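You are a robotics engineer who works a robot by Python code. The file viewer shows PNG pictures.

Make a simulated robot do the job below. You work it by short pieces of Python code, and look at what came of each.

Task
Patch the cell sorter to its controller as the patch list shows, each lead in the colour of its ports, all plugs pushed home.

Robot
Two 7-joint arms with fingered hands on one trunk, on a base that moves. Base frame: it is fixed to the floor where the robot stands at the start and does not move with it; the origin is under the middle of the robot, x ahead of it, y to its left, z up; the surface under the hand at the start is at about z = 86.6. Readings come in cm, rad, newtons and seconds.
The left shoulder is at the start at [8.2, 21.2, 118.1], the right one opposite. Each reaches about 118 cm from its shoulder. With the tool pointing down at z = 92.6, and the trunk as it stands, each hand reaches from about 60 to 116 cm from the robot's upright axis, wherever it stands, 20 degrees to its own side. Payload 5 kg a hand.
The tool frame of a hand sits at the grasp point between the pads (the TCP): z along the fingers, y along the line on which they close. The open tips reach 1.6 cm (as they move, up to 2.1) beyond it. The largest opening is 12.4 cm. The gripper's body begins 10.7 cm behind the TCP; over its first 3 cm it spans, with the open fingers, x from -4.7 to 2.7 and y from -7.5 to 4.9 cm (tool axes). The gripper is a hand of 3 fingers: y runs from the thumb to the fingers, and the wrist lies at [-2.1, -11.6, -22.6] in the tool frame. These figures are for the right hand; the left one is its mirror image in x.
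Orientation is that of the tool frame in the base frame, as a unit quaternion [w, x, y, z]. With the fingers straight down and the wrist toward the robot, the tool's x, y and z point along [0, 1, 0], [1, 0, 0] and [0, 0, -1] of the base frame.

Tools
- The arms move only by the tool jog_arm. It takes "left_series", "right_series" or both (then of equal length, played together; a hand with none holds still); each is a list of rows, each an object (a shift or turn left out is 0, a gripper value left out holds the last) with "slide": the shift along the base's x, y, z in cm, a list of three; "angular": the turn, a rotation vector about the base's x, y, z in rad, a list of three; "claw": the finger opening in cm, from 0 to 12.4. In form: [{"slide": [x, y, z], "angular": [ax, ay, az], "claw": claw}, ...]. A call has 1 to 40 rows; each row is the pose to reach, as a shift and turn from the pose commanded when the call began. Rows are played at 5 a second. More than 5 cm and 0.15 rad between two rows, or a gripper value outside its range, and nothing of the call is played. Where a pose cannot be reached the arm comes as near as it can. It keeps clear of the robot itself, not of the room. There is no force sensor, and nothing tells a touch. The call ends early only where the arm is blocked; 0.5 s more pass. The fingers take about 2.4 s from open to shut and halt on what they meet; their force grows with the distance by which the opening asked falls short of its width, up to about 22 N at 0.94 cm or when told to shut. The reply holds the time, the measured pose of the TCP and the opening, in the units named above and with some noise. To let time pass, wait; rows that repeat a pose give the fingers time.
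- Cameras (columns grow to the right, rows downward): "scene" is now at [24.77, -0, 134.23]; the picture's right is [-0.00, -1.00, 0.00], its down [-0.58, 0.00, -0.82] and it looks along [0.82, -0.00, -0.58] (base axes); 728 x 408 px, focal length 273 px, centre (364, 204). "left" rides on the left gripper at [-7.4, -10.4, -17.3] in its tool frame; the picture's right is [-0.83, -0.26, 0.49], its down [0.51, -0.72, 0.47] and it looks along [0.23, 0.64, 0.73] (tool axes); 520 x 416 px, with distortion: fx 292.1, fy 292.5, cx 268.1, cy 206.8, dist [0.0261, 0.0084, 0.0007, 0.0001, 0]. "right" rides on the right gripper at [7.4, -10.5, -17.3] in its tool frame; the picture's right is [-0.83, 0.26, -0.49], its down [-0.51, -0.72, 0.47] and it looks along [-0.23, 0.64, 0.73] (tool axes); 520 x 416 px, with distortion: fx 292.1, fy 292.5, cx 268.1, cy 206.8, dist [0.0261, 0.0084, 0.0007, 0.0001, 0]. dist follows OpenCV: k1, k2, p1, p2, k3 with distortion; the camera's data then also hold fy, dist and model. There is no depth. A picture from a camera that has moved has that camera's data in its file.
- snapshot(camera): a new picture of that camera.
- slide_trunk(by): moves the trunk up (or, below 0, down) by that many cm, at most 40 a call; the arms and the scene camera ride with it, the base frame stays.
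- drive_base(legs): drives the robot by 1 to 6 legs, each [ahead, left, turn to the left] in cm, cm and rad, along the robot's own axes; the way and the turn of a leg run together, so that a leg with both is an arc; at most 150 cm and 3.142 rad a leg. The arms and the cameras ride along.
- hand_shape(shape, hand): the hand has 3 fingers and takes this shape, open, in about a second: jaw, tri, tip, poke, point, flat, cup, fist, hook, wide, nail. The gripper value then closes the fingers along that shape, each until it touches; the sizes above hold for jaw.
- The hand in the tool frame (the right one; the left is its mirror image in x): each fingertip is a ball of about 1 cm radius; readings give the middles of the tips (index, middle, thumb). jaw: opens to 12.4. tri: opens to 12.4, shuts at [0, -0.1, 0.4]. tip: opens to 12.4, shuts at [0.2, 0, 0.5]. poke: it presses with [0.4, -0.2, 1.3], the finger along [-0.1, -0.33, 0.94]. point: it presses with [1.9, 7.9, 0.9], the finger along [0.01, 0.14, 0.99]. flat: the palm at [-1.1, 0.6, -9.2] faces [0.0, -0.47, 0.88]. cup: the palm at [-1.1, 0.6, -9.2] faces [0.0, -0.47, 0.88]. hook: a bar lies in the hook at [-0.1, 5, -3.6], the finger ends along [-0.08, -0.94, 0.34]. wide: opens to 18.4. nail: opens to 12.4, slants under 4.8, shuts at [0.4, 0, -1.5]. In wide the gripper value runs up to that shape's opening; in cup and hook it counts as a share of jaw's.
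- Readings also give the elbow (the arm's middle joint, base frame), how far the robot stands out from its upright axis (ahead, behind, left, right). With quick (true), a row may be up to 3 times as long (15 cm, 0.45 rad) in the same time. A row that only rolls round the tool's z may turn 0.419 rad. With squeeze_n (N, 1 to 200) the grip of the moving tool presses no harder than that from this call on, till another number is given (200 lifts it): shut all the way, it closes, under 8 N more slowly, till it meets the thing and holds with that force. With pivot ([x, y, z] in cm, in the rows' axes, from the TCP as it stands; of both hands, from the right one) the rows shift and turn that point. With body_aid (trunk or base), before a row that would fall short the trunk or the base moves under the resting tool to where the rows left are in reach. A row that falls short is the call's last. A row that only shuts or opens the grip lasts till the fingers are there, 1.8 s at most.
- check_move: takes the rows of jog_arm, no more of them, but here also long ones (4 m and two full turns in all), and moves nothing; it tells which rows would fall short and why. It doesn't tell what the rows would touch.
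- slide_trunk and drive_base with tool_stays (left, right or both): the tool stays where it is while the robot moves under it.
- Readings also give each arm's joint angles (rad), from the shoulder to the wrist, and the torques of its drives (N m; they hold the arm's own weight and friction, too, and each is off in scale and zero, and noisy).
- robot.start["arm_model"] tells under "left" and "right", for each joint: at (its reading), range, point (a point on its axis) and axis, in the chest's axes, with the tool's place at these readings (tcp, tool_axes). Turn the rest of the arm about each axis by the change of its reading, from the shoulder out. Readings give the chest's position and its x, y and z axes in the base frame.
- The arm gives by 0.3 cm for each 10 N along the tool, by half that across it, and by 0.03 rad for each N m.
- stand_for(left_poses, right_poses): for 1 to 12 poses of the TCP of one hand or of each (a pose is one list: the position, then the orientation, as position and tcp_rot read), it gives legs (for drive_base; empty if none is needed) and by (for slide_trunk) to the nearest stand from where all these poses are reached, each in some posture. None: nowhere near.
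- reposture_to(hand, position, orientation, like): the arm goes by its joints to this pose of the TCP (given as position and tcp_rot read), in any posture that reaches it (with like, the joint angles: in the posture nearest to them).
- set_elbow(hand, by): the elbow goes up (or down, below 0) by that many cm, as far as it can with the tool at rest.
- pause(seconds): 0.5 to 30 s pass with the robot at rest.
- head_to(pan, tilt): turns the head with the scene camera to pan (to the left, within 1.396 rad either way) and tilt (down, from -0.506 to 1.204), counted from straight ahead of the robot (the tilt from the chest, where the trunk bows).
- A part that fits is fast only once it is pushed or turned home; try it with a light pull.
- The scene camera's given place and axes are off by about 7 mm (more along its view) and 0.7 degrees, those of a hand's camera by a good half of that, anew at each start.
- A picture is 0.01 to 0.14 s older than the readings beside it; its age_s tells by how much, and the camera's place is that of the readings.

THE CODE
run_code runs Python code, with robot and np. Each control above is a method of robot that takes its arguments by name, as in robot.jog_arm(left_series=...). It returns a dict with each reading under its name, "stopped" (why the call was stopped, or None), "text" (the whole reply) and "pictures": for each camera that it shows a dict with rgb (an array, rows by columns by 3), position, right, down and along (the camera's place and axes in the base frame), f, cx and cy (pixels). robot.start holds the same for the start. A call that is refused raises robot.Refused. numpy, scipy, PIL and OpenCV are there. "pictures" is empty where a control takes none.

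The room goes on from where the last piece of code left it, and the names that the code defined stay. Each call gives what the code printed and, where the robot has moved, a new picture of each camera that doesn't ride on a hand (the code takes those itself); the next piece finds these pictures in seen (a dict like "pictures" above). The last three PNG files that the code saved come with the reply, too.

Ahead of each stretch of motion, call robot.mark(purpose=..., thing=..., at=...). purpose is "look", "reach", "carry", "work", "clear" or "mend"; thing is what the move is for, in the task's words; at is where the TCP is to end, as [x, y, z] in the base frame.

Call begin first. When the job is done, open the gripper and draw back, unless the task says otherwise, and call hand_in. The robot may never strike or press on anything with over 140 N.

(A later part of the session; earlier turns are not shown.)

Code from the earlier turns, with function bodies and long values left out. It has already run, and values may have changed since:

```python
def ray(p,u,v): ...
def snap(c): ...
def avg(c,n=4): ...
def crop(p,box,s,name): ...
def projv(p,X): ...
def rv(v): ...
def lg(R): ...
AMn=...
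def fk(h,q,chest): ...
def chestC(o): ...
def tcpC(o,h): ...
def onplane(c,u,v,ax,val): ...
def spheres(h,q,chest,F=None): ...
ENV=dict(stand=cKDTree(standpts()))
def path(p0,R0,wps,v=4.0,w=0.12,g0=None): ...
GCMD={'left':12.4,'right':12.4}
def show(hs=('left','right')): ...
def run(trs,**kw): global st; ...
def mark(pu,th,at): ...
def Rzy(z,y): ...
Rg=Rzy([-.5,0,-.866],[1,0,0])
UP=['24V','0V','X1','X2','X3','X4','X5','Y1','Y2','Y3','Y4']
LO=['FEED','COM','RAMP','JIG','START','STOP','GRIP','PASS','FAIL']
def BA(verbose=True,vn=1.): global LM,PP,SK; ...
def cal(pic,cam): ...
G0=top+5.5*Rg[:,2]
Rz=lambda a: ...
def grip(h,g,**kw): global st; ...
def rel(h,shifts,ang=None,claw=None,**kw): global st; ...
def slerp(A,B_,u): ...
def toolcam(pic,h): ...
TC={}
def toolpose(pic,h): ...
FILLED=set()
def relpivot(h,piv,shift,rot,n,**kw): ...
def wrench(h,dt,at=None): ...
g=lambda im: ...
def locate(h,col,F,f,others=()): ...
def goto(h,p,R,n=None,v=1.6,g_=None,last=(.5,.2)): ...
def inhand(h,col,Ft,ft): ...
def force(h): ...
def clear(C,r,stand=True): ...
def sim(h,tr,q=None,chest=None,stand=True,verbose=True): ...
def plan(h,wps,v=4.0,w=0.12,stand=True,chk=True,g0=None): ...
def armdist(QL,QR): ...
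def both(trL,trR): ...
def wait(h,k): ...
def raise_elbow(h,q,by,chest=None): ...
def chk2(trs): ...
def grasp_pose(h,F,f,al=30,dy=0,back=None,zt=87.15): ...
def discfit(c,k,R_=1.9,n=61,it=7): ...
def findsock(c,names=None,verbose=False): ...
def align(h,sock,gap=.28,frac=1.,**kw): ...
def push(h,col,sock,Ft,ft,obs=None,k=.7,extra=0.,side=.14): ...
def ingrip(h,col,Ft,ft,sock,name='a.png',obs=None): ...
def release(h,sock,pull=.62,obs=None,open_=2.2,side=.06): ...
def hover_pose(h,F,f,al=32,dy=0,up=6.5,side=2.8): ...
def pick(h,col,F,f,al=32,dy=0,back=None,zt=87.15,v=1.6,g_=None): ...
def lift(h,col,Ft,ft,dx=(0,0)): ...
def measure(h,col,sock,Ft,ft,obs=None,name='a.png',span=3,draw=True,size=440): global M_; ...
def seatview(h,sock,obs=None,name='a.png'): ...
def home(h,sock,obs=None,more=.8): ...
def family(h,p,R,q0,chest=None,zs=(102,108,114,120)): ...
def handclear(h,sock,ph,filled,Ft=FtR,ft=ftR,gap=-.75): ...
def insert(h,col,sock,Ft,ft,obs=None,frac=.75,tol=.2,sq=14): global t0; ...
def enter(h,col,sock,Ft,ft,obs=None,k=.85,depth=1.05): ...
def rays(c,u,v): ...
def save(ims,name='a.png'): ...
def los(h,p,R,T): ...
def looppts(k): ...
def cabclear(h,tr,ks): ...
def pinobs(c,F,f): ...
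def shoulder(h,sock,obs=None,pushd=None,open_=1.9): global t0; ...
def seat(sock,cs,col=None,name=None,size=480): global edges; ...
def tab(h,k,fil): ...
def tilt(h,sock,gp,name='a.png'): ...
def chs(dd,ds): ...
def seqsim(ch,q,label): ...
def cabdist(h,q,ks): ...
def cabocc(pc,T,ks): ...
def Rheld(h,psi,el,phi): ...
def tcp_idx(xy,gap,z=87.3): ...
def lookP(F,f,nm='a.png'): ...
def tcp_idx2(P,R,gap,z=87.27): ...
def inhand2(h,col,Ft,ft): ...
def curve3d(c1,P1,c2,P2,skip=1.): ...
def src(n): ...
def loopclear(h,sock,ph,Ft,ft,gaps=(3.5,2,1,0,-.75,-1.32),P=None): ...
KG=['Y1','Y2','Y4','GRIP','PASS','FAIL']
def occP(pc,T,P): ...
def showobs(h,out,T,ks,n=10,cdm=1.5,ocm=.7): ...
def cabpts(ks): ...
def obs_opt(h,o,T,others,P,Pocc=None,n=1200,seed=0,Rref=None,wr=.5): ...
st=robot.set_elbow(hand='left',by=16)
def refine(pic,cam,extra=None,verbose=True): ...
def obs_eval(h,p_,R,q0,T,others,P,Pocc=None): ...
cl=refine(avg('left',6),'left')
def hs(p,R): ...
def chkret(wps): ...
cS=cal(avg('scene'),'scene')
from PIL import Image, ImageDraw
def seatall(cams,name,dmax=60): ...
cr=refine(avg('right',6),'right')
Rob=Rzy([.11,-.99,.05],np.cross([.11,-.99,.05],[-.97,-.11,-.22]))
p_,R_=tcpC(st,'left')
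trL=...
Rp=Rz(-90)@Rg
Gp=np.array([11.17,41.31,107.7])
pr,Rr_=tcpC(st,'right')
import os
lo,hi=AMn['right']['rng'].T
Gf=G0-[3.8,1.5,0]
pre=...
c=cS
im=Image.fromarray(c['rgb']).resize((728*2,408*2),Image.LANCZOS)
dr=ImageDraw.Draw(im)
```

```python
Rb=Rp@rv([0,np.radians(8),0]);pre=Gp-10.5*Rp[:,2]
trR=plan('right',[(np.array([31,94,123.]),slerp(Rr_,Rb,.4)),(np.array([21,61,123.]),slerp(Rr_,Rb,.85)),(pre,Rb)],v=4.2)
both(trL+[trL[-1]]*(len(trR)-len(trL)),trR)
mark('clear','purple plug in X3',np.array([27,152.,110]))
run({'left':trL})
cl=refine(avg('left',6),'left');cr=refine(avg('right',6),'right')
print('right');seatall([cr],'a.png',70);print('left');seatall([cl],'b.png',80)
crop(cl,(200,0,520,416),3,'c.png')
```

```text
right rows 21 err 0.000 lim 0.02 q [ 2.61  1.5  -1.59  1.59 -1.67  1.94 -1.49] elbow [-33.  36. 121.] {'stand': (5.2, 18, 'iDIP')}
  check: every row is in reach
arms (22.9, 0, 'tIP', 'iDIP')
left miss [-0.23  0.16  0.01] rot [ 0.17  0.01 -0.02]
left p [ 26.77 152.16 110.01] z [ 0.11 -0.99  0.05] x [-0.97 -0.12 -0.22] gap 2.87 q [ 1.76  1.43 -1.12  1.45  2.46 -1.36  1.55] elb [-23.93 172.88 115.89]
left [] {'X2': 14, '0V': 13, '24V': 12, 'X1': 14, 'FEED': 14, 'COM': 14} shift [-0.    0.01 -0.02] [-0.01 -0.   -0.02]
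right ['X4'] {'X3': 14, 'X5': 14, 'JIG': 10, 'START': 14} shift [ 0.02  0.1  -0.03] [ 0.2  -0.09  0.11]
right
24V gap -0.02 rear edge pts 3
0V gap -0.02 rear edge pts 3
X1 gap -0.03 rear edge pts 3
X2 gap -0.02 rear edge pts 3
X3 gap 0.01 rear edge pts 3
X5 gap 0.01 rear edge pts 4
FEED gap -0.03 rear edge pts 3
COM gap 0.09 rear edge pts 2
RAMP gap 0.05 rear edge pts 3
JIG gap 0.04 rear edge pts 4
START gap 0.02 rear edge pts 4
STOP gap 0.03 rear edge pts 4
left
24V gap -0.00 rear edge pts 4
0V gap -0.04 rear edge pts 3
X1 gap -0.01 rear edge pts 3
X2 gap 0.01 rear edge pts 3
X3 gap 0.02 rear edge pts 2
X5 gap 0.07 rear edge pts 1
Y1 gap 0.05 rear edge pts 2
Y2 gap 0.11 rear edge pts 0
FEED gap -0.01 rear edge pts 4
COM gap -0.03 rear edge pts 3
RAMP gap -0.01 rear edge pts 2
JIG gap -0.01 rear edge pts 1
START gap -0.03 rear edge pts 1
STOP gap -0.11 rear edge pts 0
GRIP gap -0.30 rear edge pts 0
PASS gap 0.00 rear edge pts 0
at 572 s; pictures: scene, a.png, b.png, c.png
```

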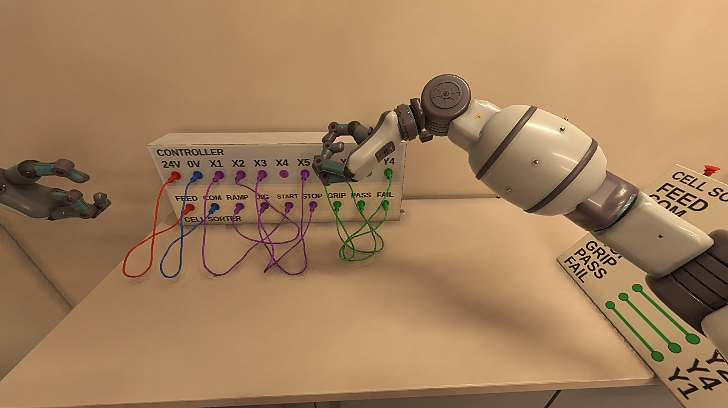

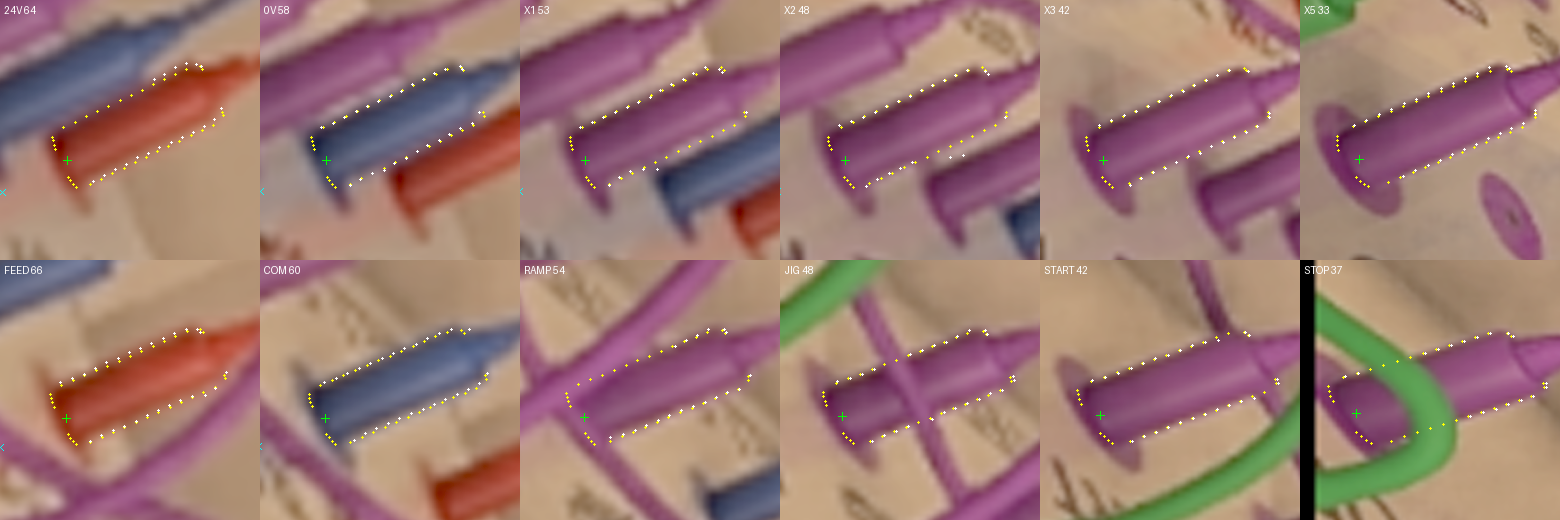

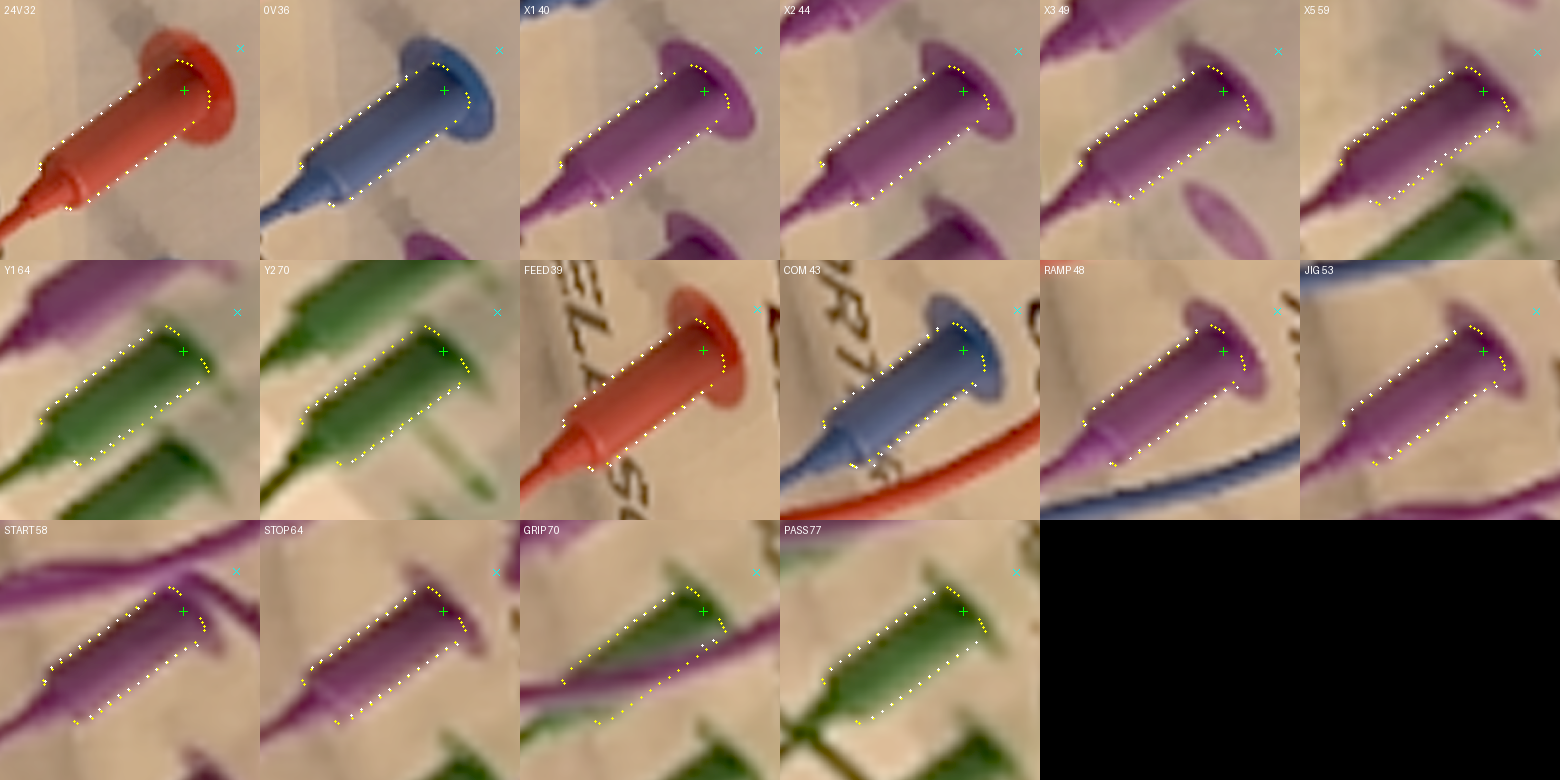

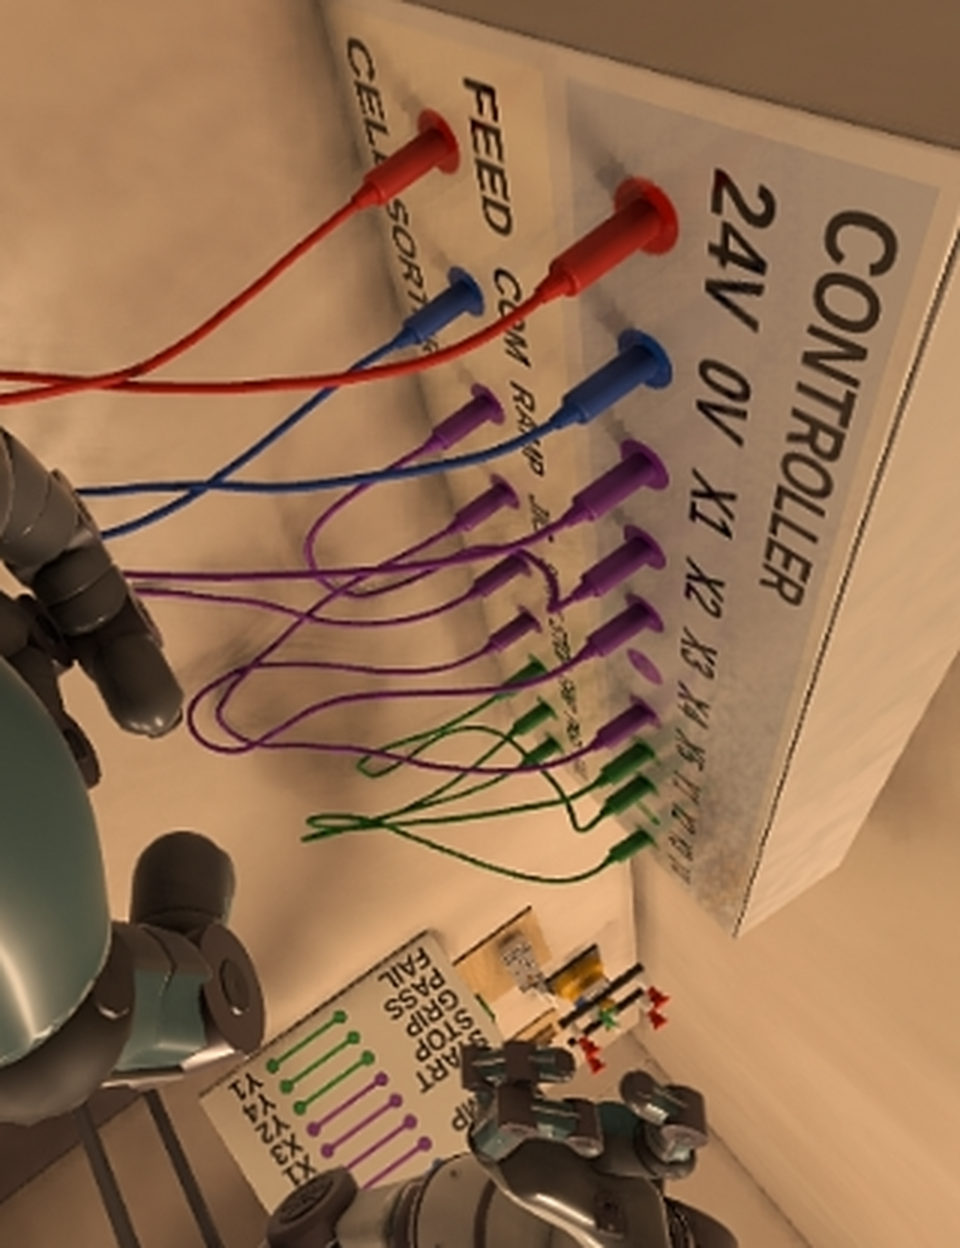

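```python
tc=toolcam(dict(f=292.1,fy=292.5,cx=268.1,cy=206.8,dist=[.0261,.0084,.0007,.0001,0]),'right')
GS=np.array([SK[k]-[1.5,0,0] for k in KG])
for i,(p1,R1,_) in enumerate(trR[:10]):
    print(i,p1,(p1+R1@TC['right'][0]).round(),projv(tc,(GS-p1)@R1).round().astype(int).tolist())
```

```text
0 [ 32.89 110.27 116.17] [ 36.  89. 118.] [[36, 185], [-31, 144], [-844, -301], [-22, 60], [-151, -57], [-696, -527]]
1 [ 32.76 107.83 117.77] [ 37.  87. 121.] [[57, 181], [10, 140], [-280, -95], [19, 77], [-57, -11], [-242, -215]]
2 [ 32.45 104.48 119.79] [ 38.  84. 125.] [[77, 187], [47, 149], [-79, -5], [56, 102], [14, 37], [-60, -74]]
3 [ 32.02 101.01 121.47] [ 38.  82. 129.] [[91, 201], [71, 166], [4, 50], [81, 130], [56, 78], [19, 2]]
4 [ 31.51  97.43 122.62] [ 38.  80. 133.] [[99, 222], [87, 190], [48, 95], [97, 159], [82, 115], [62, 57]]
5 [ 30.96  93.73 123.  ] [ 38.  77. 135.] [[102, 248], [94, 218], [72, 137], [106, 191], [97, 152], [86, 103]]
6 [ 30.23  89.85 123.  ] [ 38.  75. 136.] [[99, 276], [94, 247], [80, 173], [107, 220], [102, 184], [95, 141]]
7 [ 29.23  85.78 123.  ] [ 37.  72. 138.] [[90, 306], [87, 277], [79, 208], [103, 249], [100, 215], [97, 176]]
8 [ 28.03  81.58 123.  ] [ 36.  69. 139.] [[76, 337], [75, 309], [72, 242], [94, 279], [94, 246], [93, 209]]
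9 [ 26.67  77.29 123.  ] [ 34.  66. 140.] [[55, 372], [56, 342], [59, 275], [80, 310], [82, 277], [84, 240]]
at 572 s; pictures: none, as the robot has not moved
```

```python
mark('reach','patch list stand',Gp)
trA=plan('right',[(trR[3][0],trR[3][1]),(trR[6][0],trR[6][1])],v=4.2)
run({'right':trA})
cr=refine(avg('right',8),'right')
seatall([cr],'a.png',76)
crop(cr,(40,100,240,400),5,'b.png')
cS=cal(avg('scene',6),'scene');crop(cS,(110,120,420,290),5,'c.png')
```

```text
right rows 7 err 0.000 lim 0.24 q [ 2.14  0.76 -1.06  1.51 -1.08  1.76 -0.17] elbow [ -2.  52. 121.] {}
  check: every row is in reach
right miss [-0.14 -0.02  0.01] rot [ 0.36  0.25 -0.07]
right p [ 30.08  89.83 123.01] z [ 0.22  0.88 -0.42] x [ 0.85 -0.38 -0.36] gap 2.42 q [ 2.14  0.77 -1.06  1.51 -1.07  1.76 -0.17] elb [ -2.75  51.77 120.72]
right ['Y3'] {'FAIL': 14, 'Y4': 14, 'Y2': 14} shift [-0.03  0.03 -0.07] [0.04 0.06 0.04]
X1 gap -0.03 rear edge pts 2
X2 gap -0.04 rear edge pts 3
X3 gap 0.65 rear edge pts 2
X5 gap -0.05 rear edge pts 2
Y1 gap 0.01 rear edge pts 4
Y2 gap -0.02 rear edge pts 4
Y4 gap 0.02 rear edge pts 4
JIG gap 0.07 rear edge pts 2
START gap -0.01 rear edge pts 2
STOP gap -0.03 rear edge pts 2
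GRIP gap 0.65 rear edge pts 4
PASS gap 0.05 rear edge pts 3
FAIL gap 0.06 rear edge pts 4
at 574 s; pictures: scene, a.png, b.png, c.png
```

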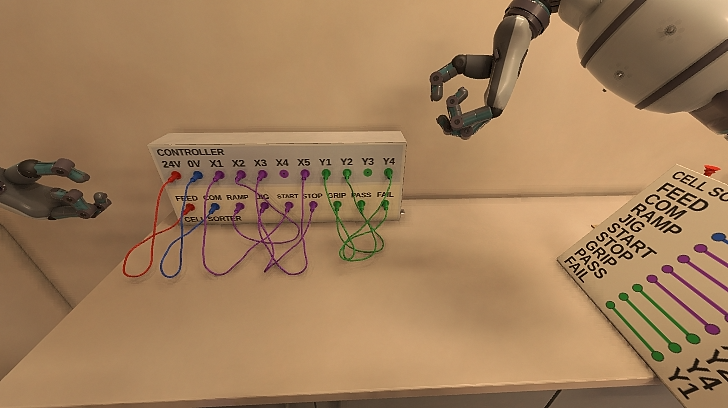

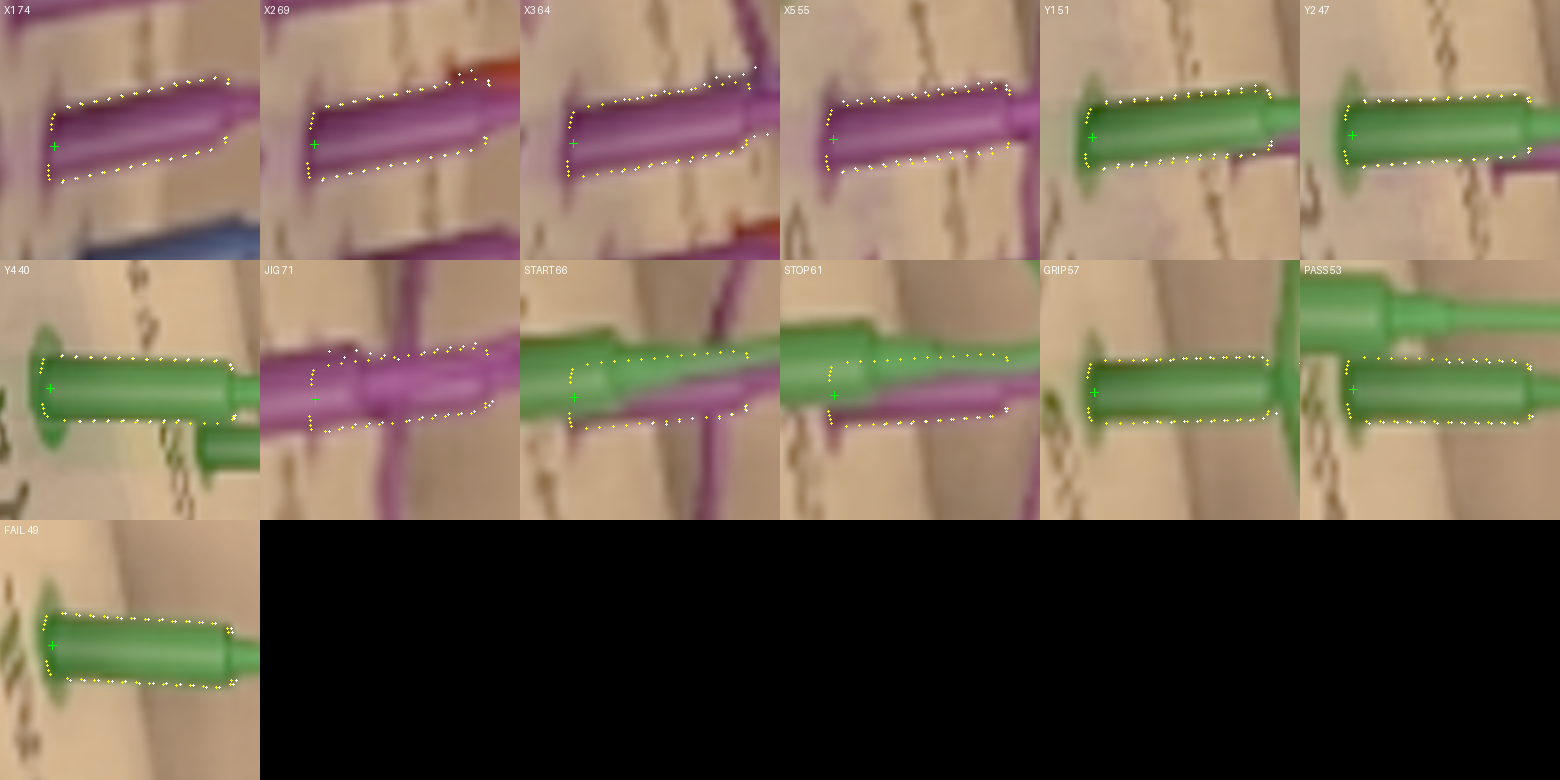

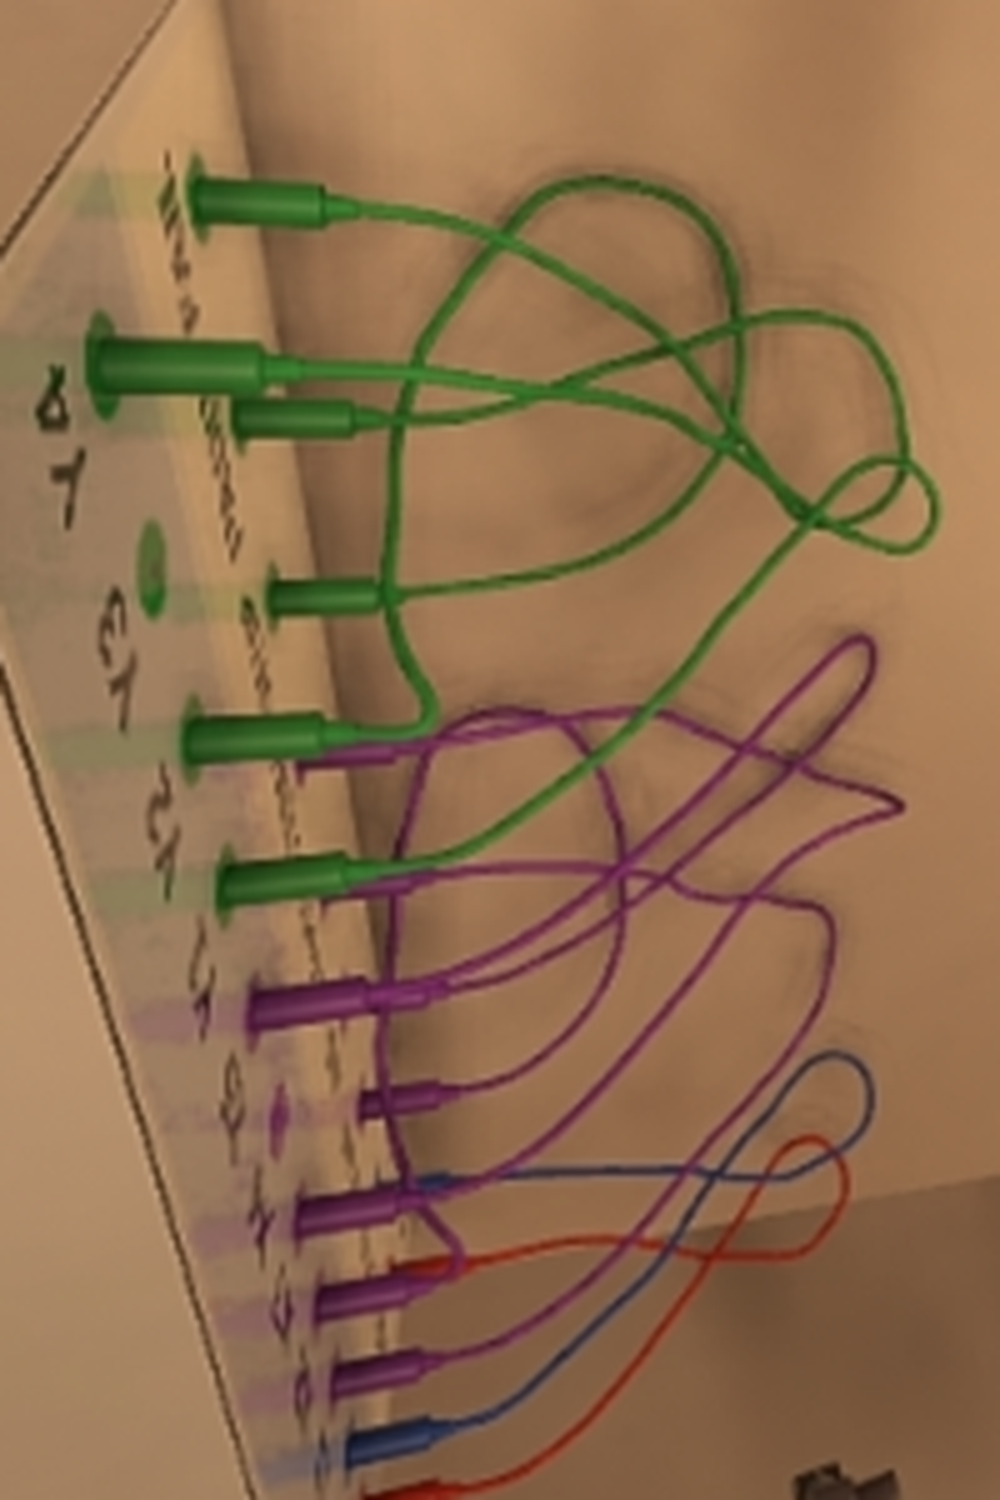

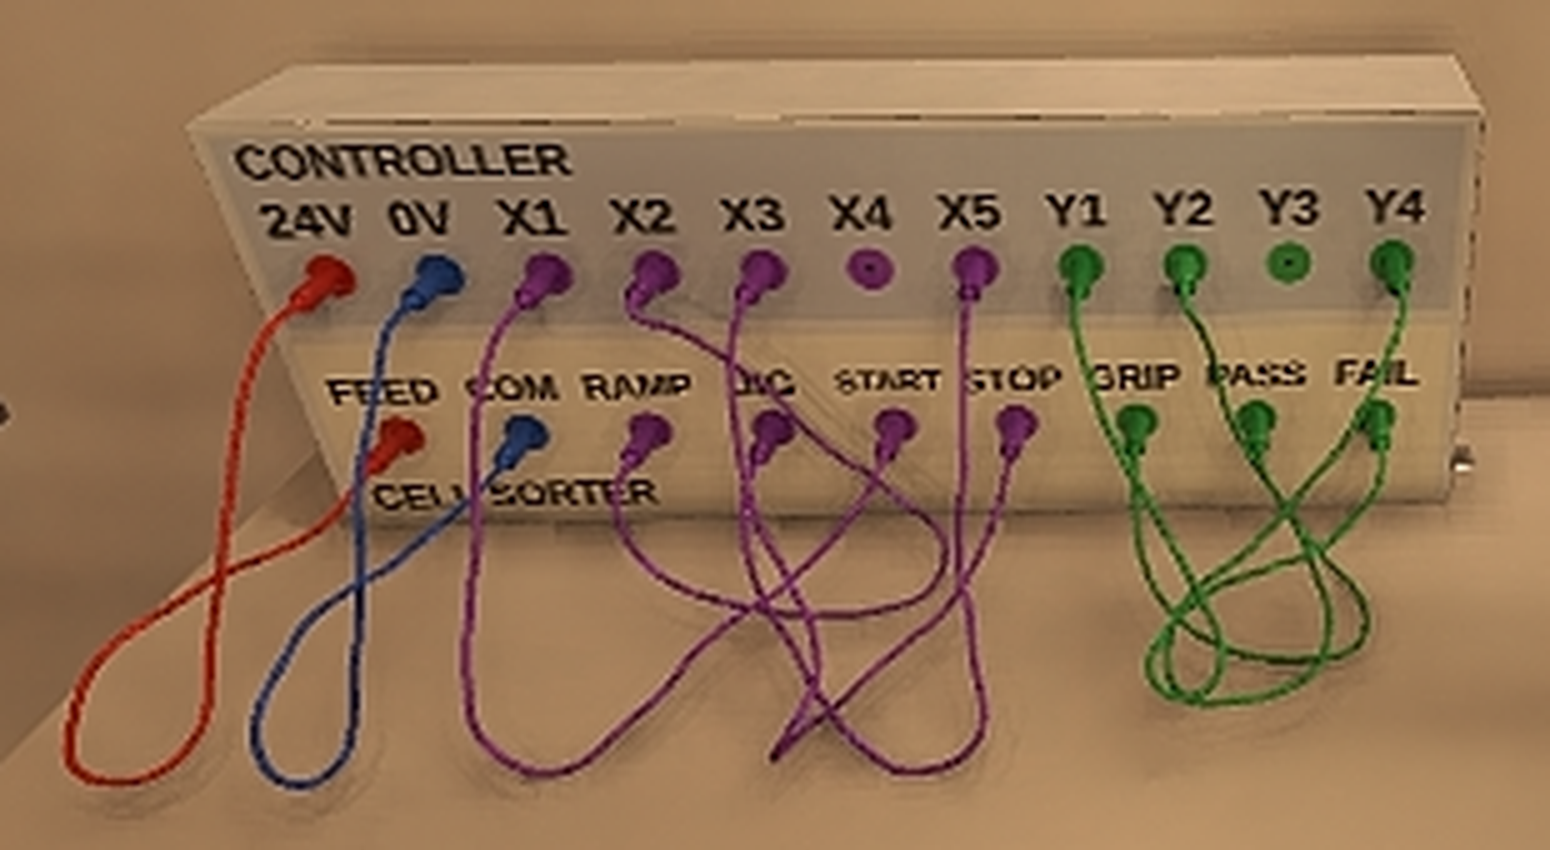

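```python
pr,Rr2=tcpC(st,'right')
trB=plan('right',[(trR[11][0],trR[11][1]),(trR[15][0]+[0,0,.5],trR[15][1]),(pre,Rb)],v=4.2)
run({'right':trB})
st=robot.hand_shape(shape='jaw',hand='right');GCMD['right']=12.4;show(['right'])
cr=cal(avg('right',4),'right')
im=Image.fromarray(cr['rgb']).resize((1040,832),Image.LANCZOS);dr=ImageDraw.Draw(im)
for u,v in projv(cr,ENV['stand'].data[::3]):
    if np.isfinite(u):dr.point((2*u+.5,2*v+.5),fill=(0,255,255))
im.save('a.png')
cS=cal(avg('scene',4),'scene');crop(cS,(500,100,728,408),4,'b.png')
cl=cal(avg('left',4),'left');crop(cl,(230,270,420,416),5,'c.png')
```

```text
right rows 14 err 0.000 lim 0.02 q [ 2.69  1.5  -1.67  1.59 -1.66  1.93 -1.49] elbow [-33.  36. 121.] {'stand': (5.6, 3, 'elb')}
  check: every row is in reach
right miss [ 0.17 -0.01 -0.03] rot [-0.04 -0.33 -0.05]
right p [ 11.34  36.05 116.76] z [ 0.14  0.49 -0.86] x [ 0.99 -0.07  0.13] gap 2.42 q [ 2.52  1.5  -1.5   1.59 -1.67  1.94 -1.49] elb [-32.98  36.13 121.2 ]
right p [ 11.35  36.07 116.73] z [ 0.14  0.49 -0.86] x [ 0.99 -0.07  0.13] gap 11.65 q [ 2.52  1.5  -1.5   1.59 -1.68  1.94 -1.49] elb [-32.98  36.13 121.2 ]
at 578 s; pictures: scene, a.png, b.png, c.png
```

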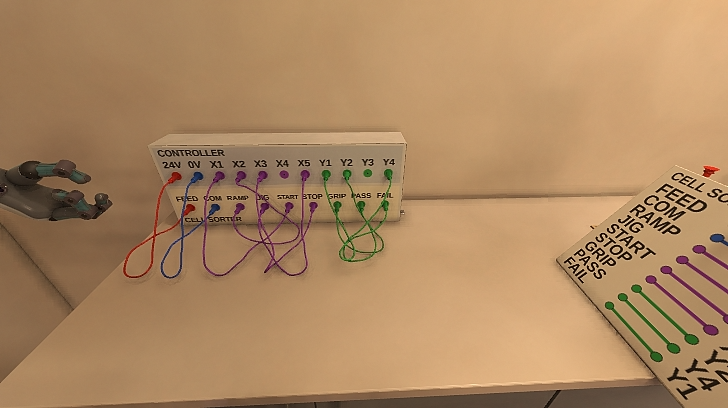

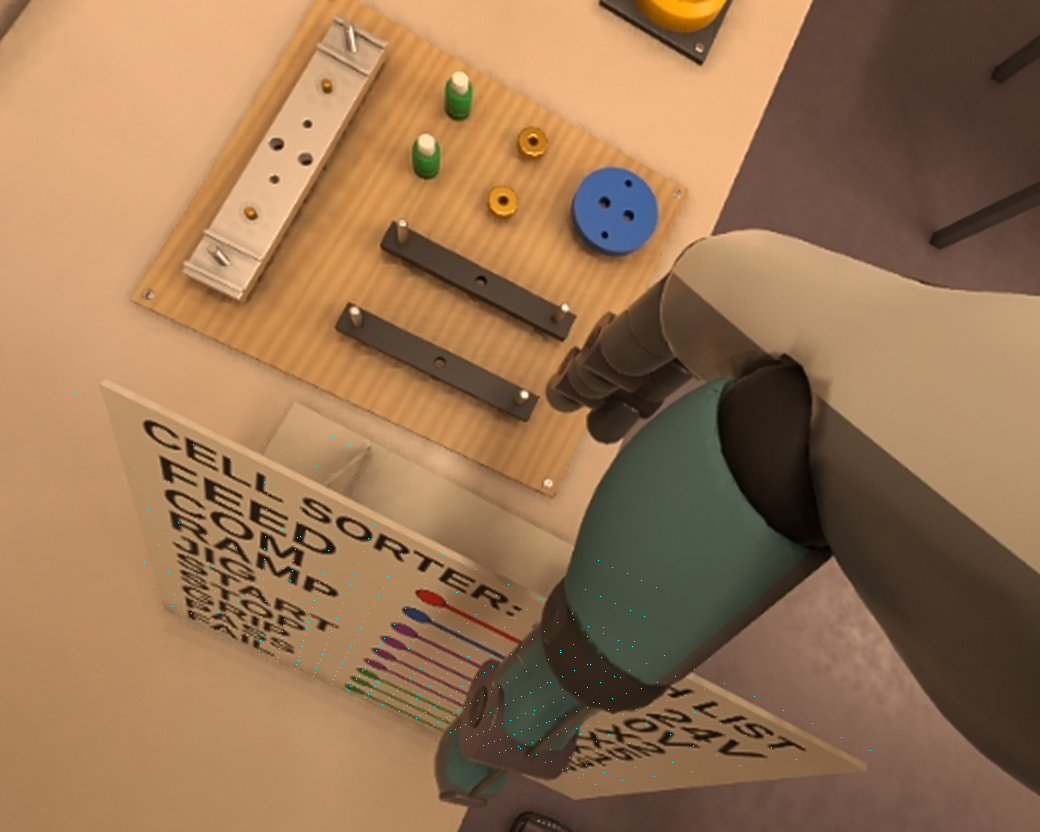

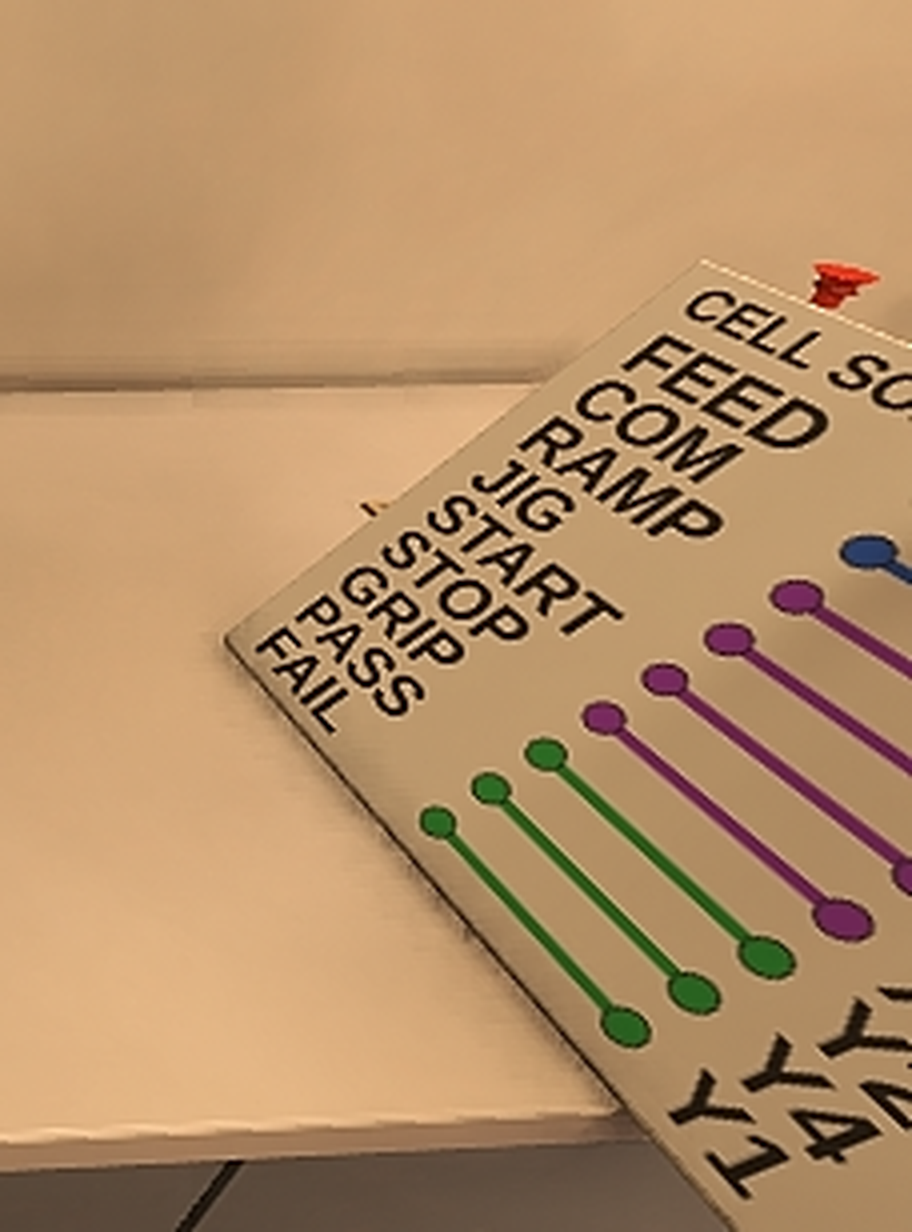

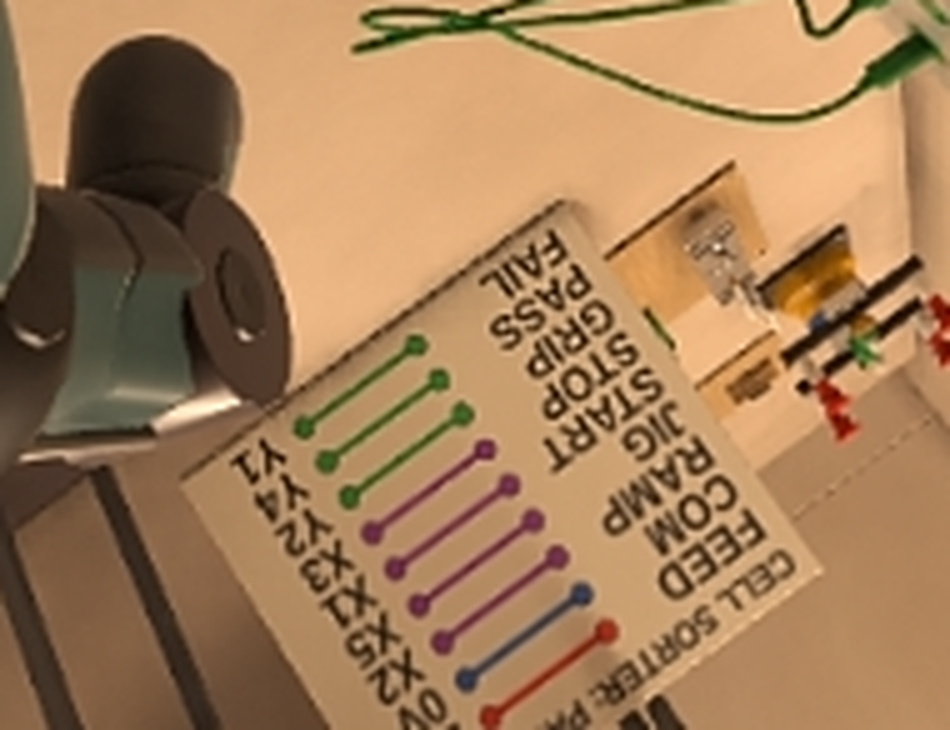

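```python
for nm,(u,v),z in(('top far',(104,383),112.5),('top near',(866,767),112.5),('bot far',(165,607),86.5),('bot near',(577,799),86.5),('base back far',(293,403),86.7),('base back mid',(570,538),86.7),('base side',(265,448),86.7),('gusset foot',(370,448),86.7),('board corner',(553,495),86.8),('board corner far',(133,300),86.8)):
    print(nm,onplane(cr,u/2,v/2,2,z))
def tri2(c1,a,c2,b):
    o1,d1=ray(c1,*a);o2,d2=ray(c2,*b);n=np.cross(d1,d2);t=np.linalg.solve(np.stack([d1,-d2,n],1),o2-o1);return (o1+t[0]*d1+o2+t[1]*d2)/2,abs(t[2])*np.linalg.norm(n)
print('top far',tri2(cr,(104/2,384/2),cS,(500+702/4,100+260/4)))
print('bot far',tri2(cr,(165/2,607/2),cS,(500+226/4,100+636/4)))
crop(cr,(110,180,300,290),6,'a.png')
```

```text
top far [ 28.56  37.95 112.5 ]
top near [ -7.48  39.42 112.5 ]
bot far [29.33 52.93 86.5 ]
bot near [-7.12 54.54 86.5 ]
base back far [28.42 34.98 86.7 ]
base back mid [ 2.28 35.42 86.7 ]
base side [28.62 39.19 86.7 ]
gusset foot [21.22 35.67 86.7 ]
board corner [ 5.27 32.66 86.8 ]
board corner far [42.77 32.91 86.8 ]
top far (array([ 28.36,  37.92, 112.65]), np.float64(0.2180487928137994))
bot far (array([29.08, 52.73, 86.72]), np.float64(0.4260083370908942))
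at 578 s; pictures: a.png
```

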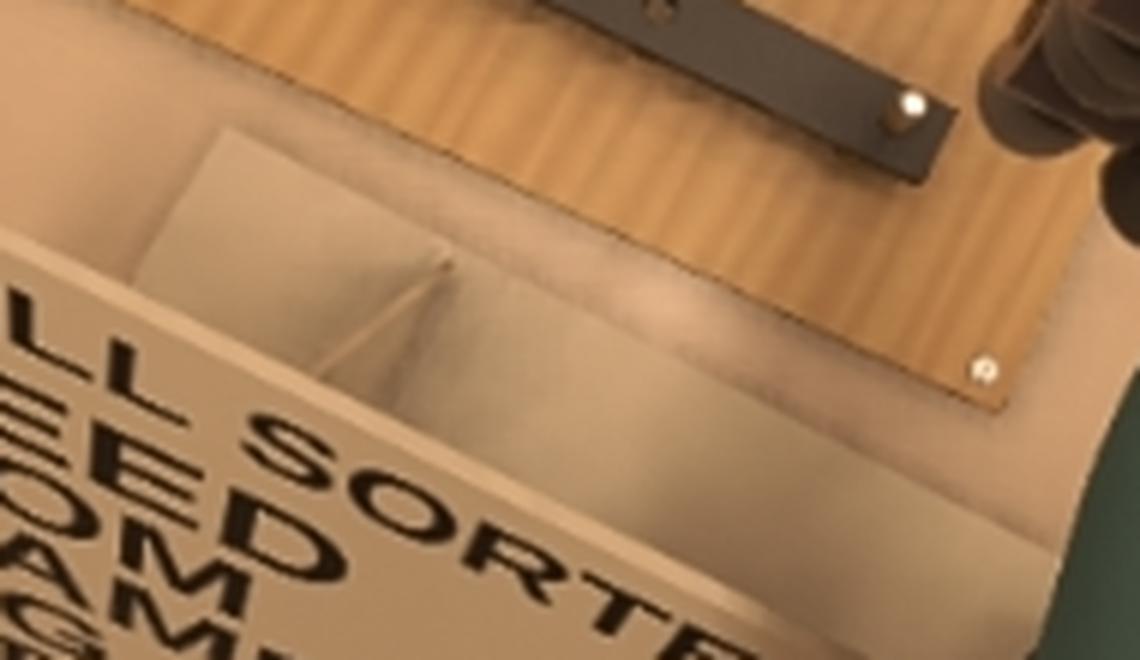

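```python
h='right'
Rb=Rz(-92.3)@Rg@rv([0,np.radians(8),0]);Gp=np.array([10.6,41.42,107.7]);zb=(Rz(-92.3)@Rg)[:,2]
tr=plan(h,[(Gp-6.5*zb,Rb,8.),(Gp,Rb,3.5)],v=1.8,stand=False)
run({h:tr},squeeze_n=200)
cr=cal(avg('right',2),'right');crop(cr,(100,150,460,416),3,'a.png')
cl=cal(avg('left',3),'left');crop(cl,(230,270,420,416),5,'c.png')
print(st['right_fingertips'])
p_,R_=tcpC(st,h);print('tips off the board plane',[round(float((p_+R_@np.array(t)-Gp)@(Rz(-92.3)@Rg)[:,1]),2) for t in st['right_fingertips']])
```

```text
right rows 7 err 0.000 lim 0.08 q [ 2.43  1.58 -1.58  1.8  -1.65  1.79 -1.3 ] elbow [-37.  36. 119.] {}
  check: every row is in reach
right miss [ 0.05  0.04 -0.09] rot [ 0.1  -0.18  0.06]
right p [ 10.65  41.46 107.61] z [ 0.16  0.49 -0.86] x [ 0.99 -0.11  0.12] gap 3.9 q [ 2.39  1.58 -1.54  1.8  -1.65  1.78 -1.3 ] elb [-36.77  36.22 118.8 ]
[[0.81, 2.77, 0.6], [-1.6, 2.91, 0.46], [0.01, -2.99, 0.4]]
tips off the board plane [2.78, 2.92, -2.98]
at 580 s; pictures: scene, a.png, c.png
```

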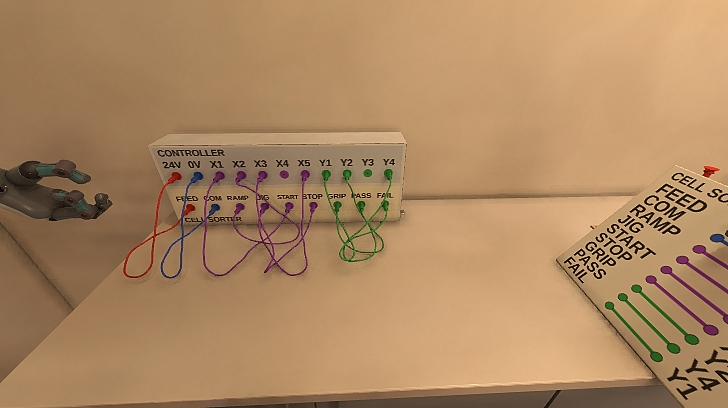

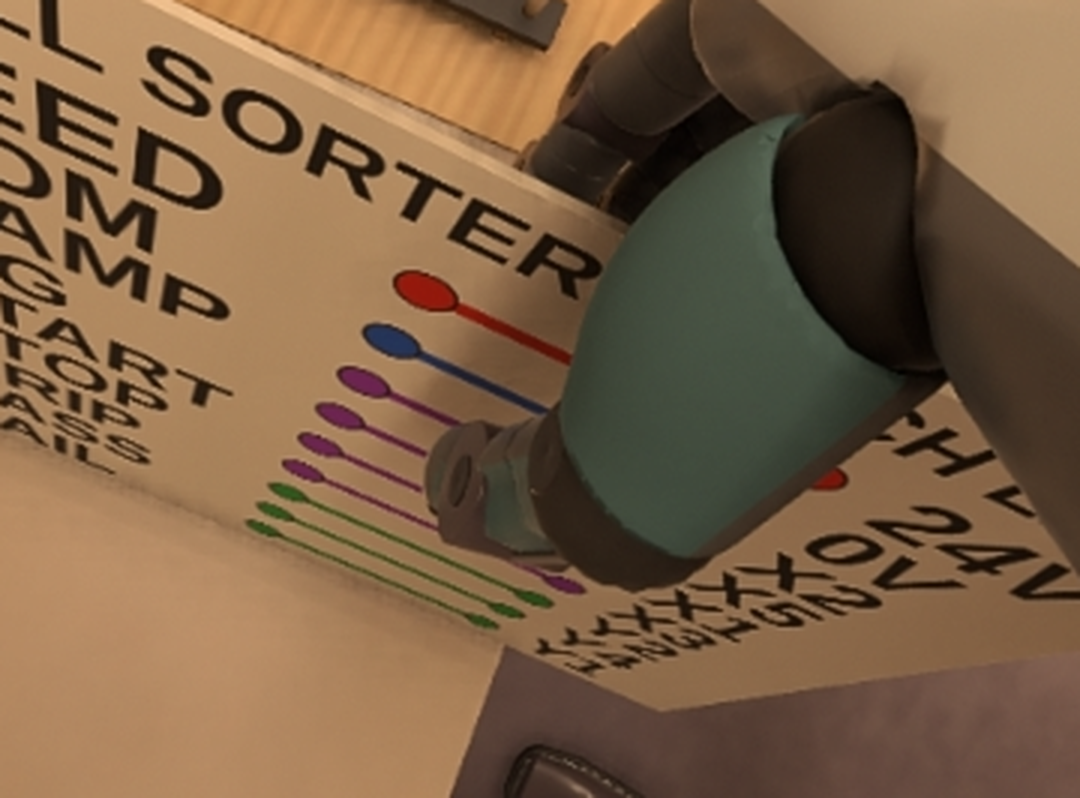

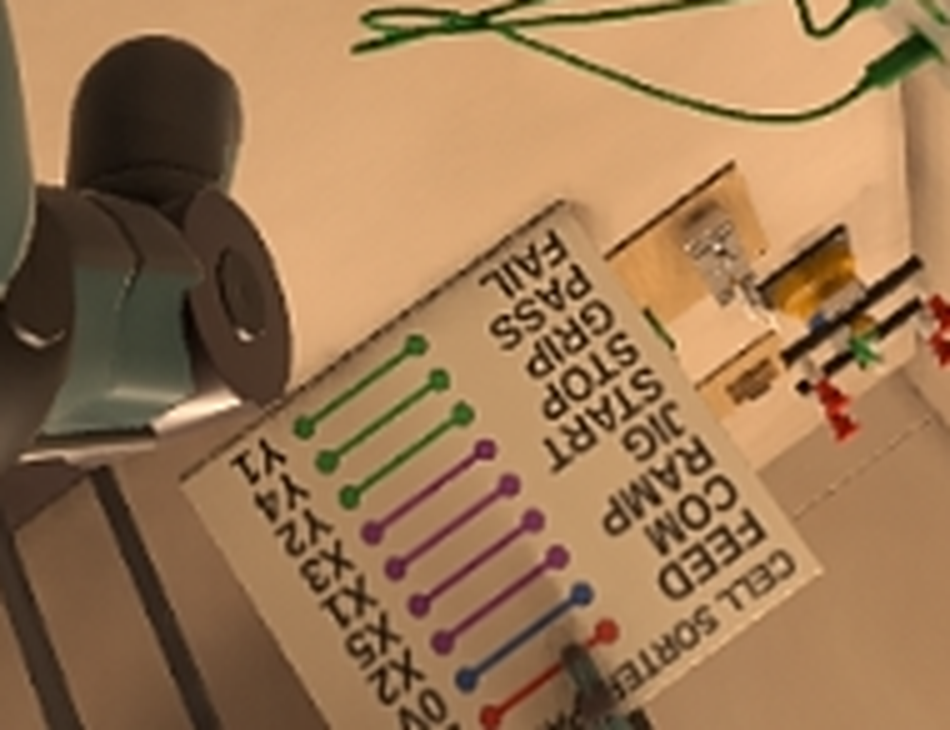

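```python
grip(h,0,squeeze_n=200)
Gz=toolpose(snap(h),h)[0];print('grip at',Gz)
crG=avg('right',4);crop(cal(crG,'right'),(0,100,520,416),2,'b.png')
Gf=G0-[3.5,1.3,0];Gf[2]=Gz[2]
mark('carry','patch list stand, back to its place',Gf)
rel(h,[[0,.9,.6],[0,2,1.4],[0,3,2.4],[.2,4.2,3.6],[.5,5.5,4.6]])
crU=avg('right',4);crop(cal(crU,'right'),(0,100,520,416),2,'a.png')
cl=cal(avg('left',3),'left');crop(cl,(230,270,420,416),5,'c.png')
```

```text
gap 0.0 [[0.76, 0.68, 0.38], [-1.5, 0.85, 0.53], [0.05, -1.01, 0.29]] None
grip at [ 10.66  41.36 107.62]
moved [0.57 5.32 4.42] asked [0.5 5.5 4.6] rot [-0.38 -0.05  0.01] gap 0.0
at 583 s; pictures: scene, b.png, a.png, c.png
```

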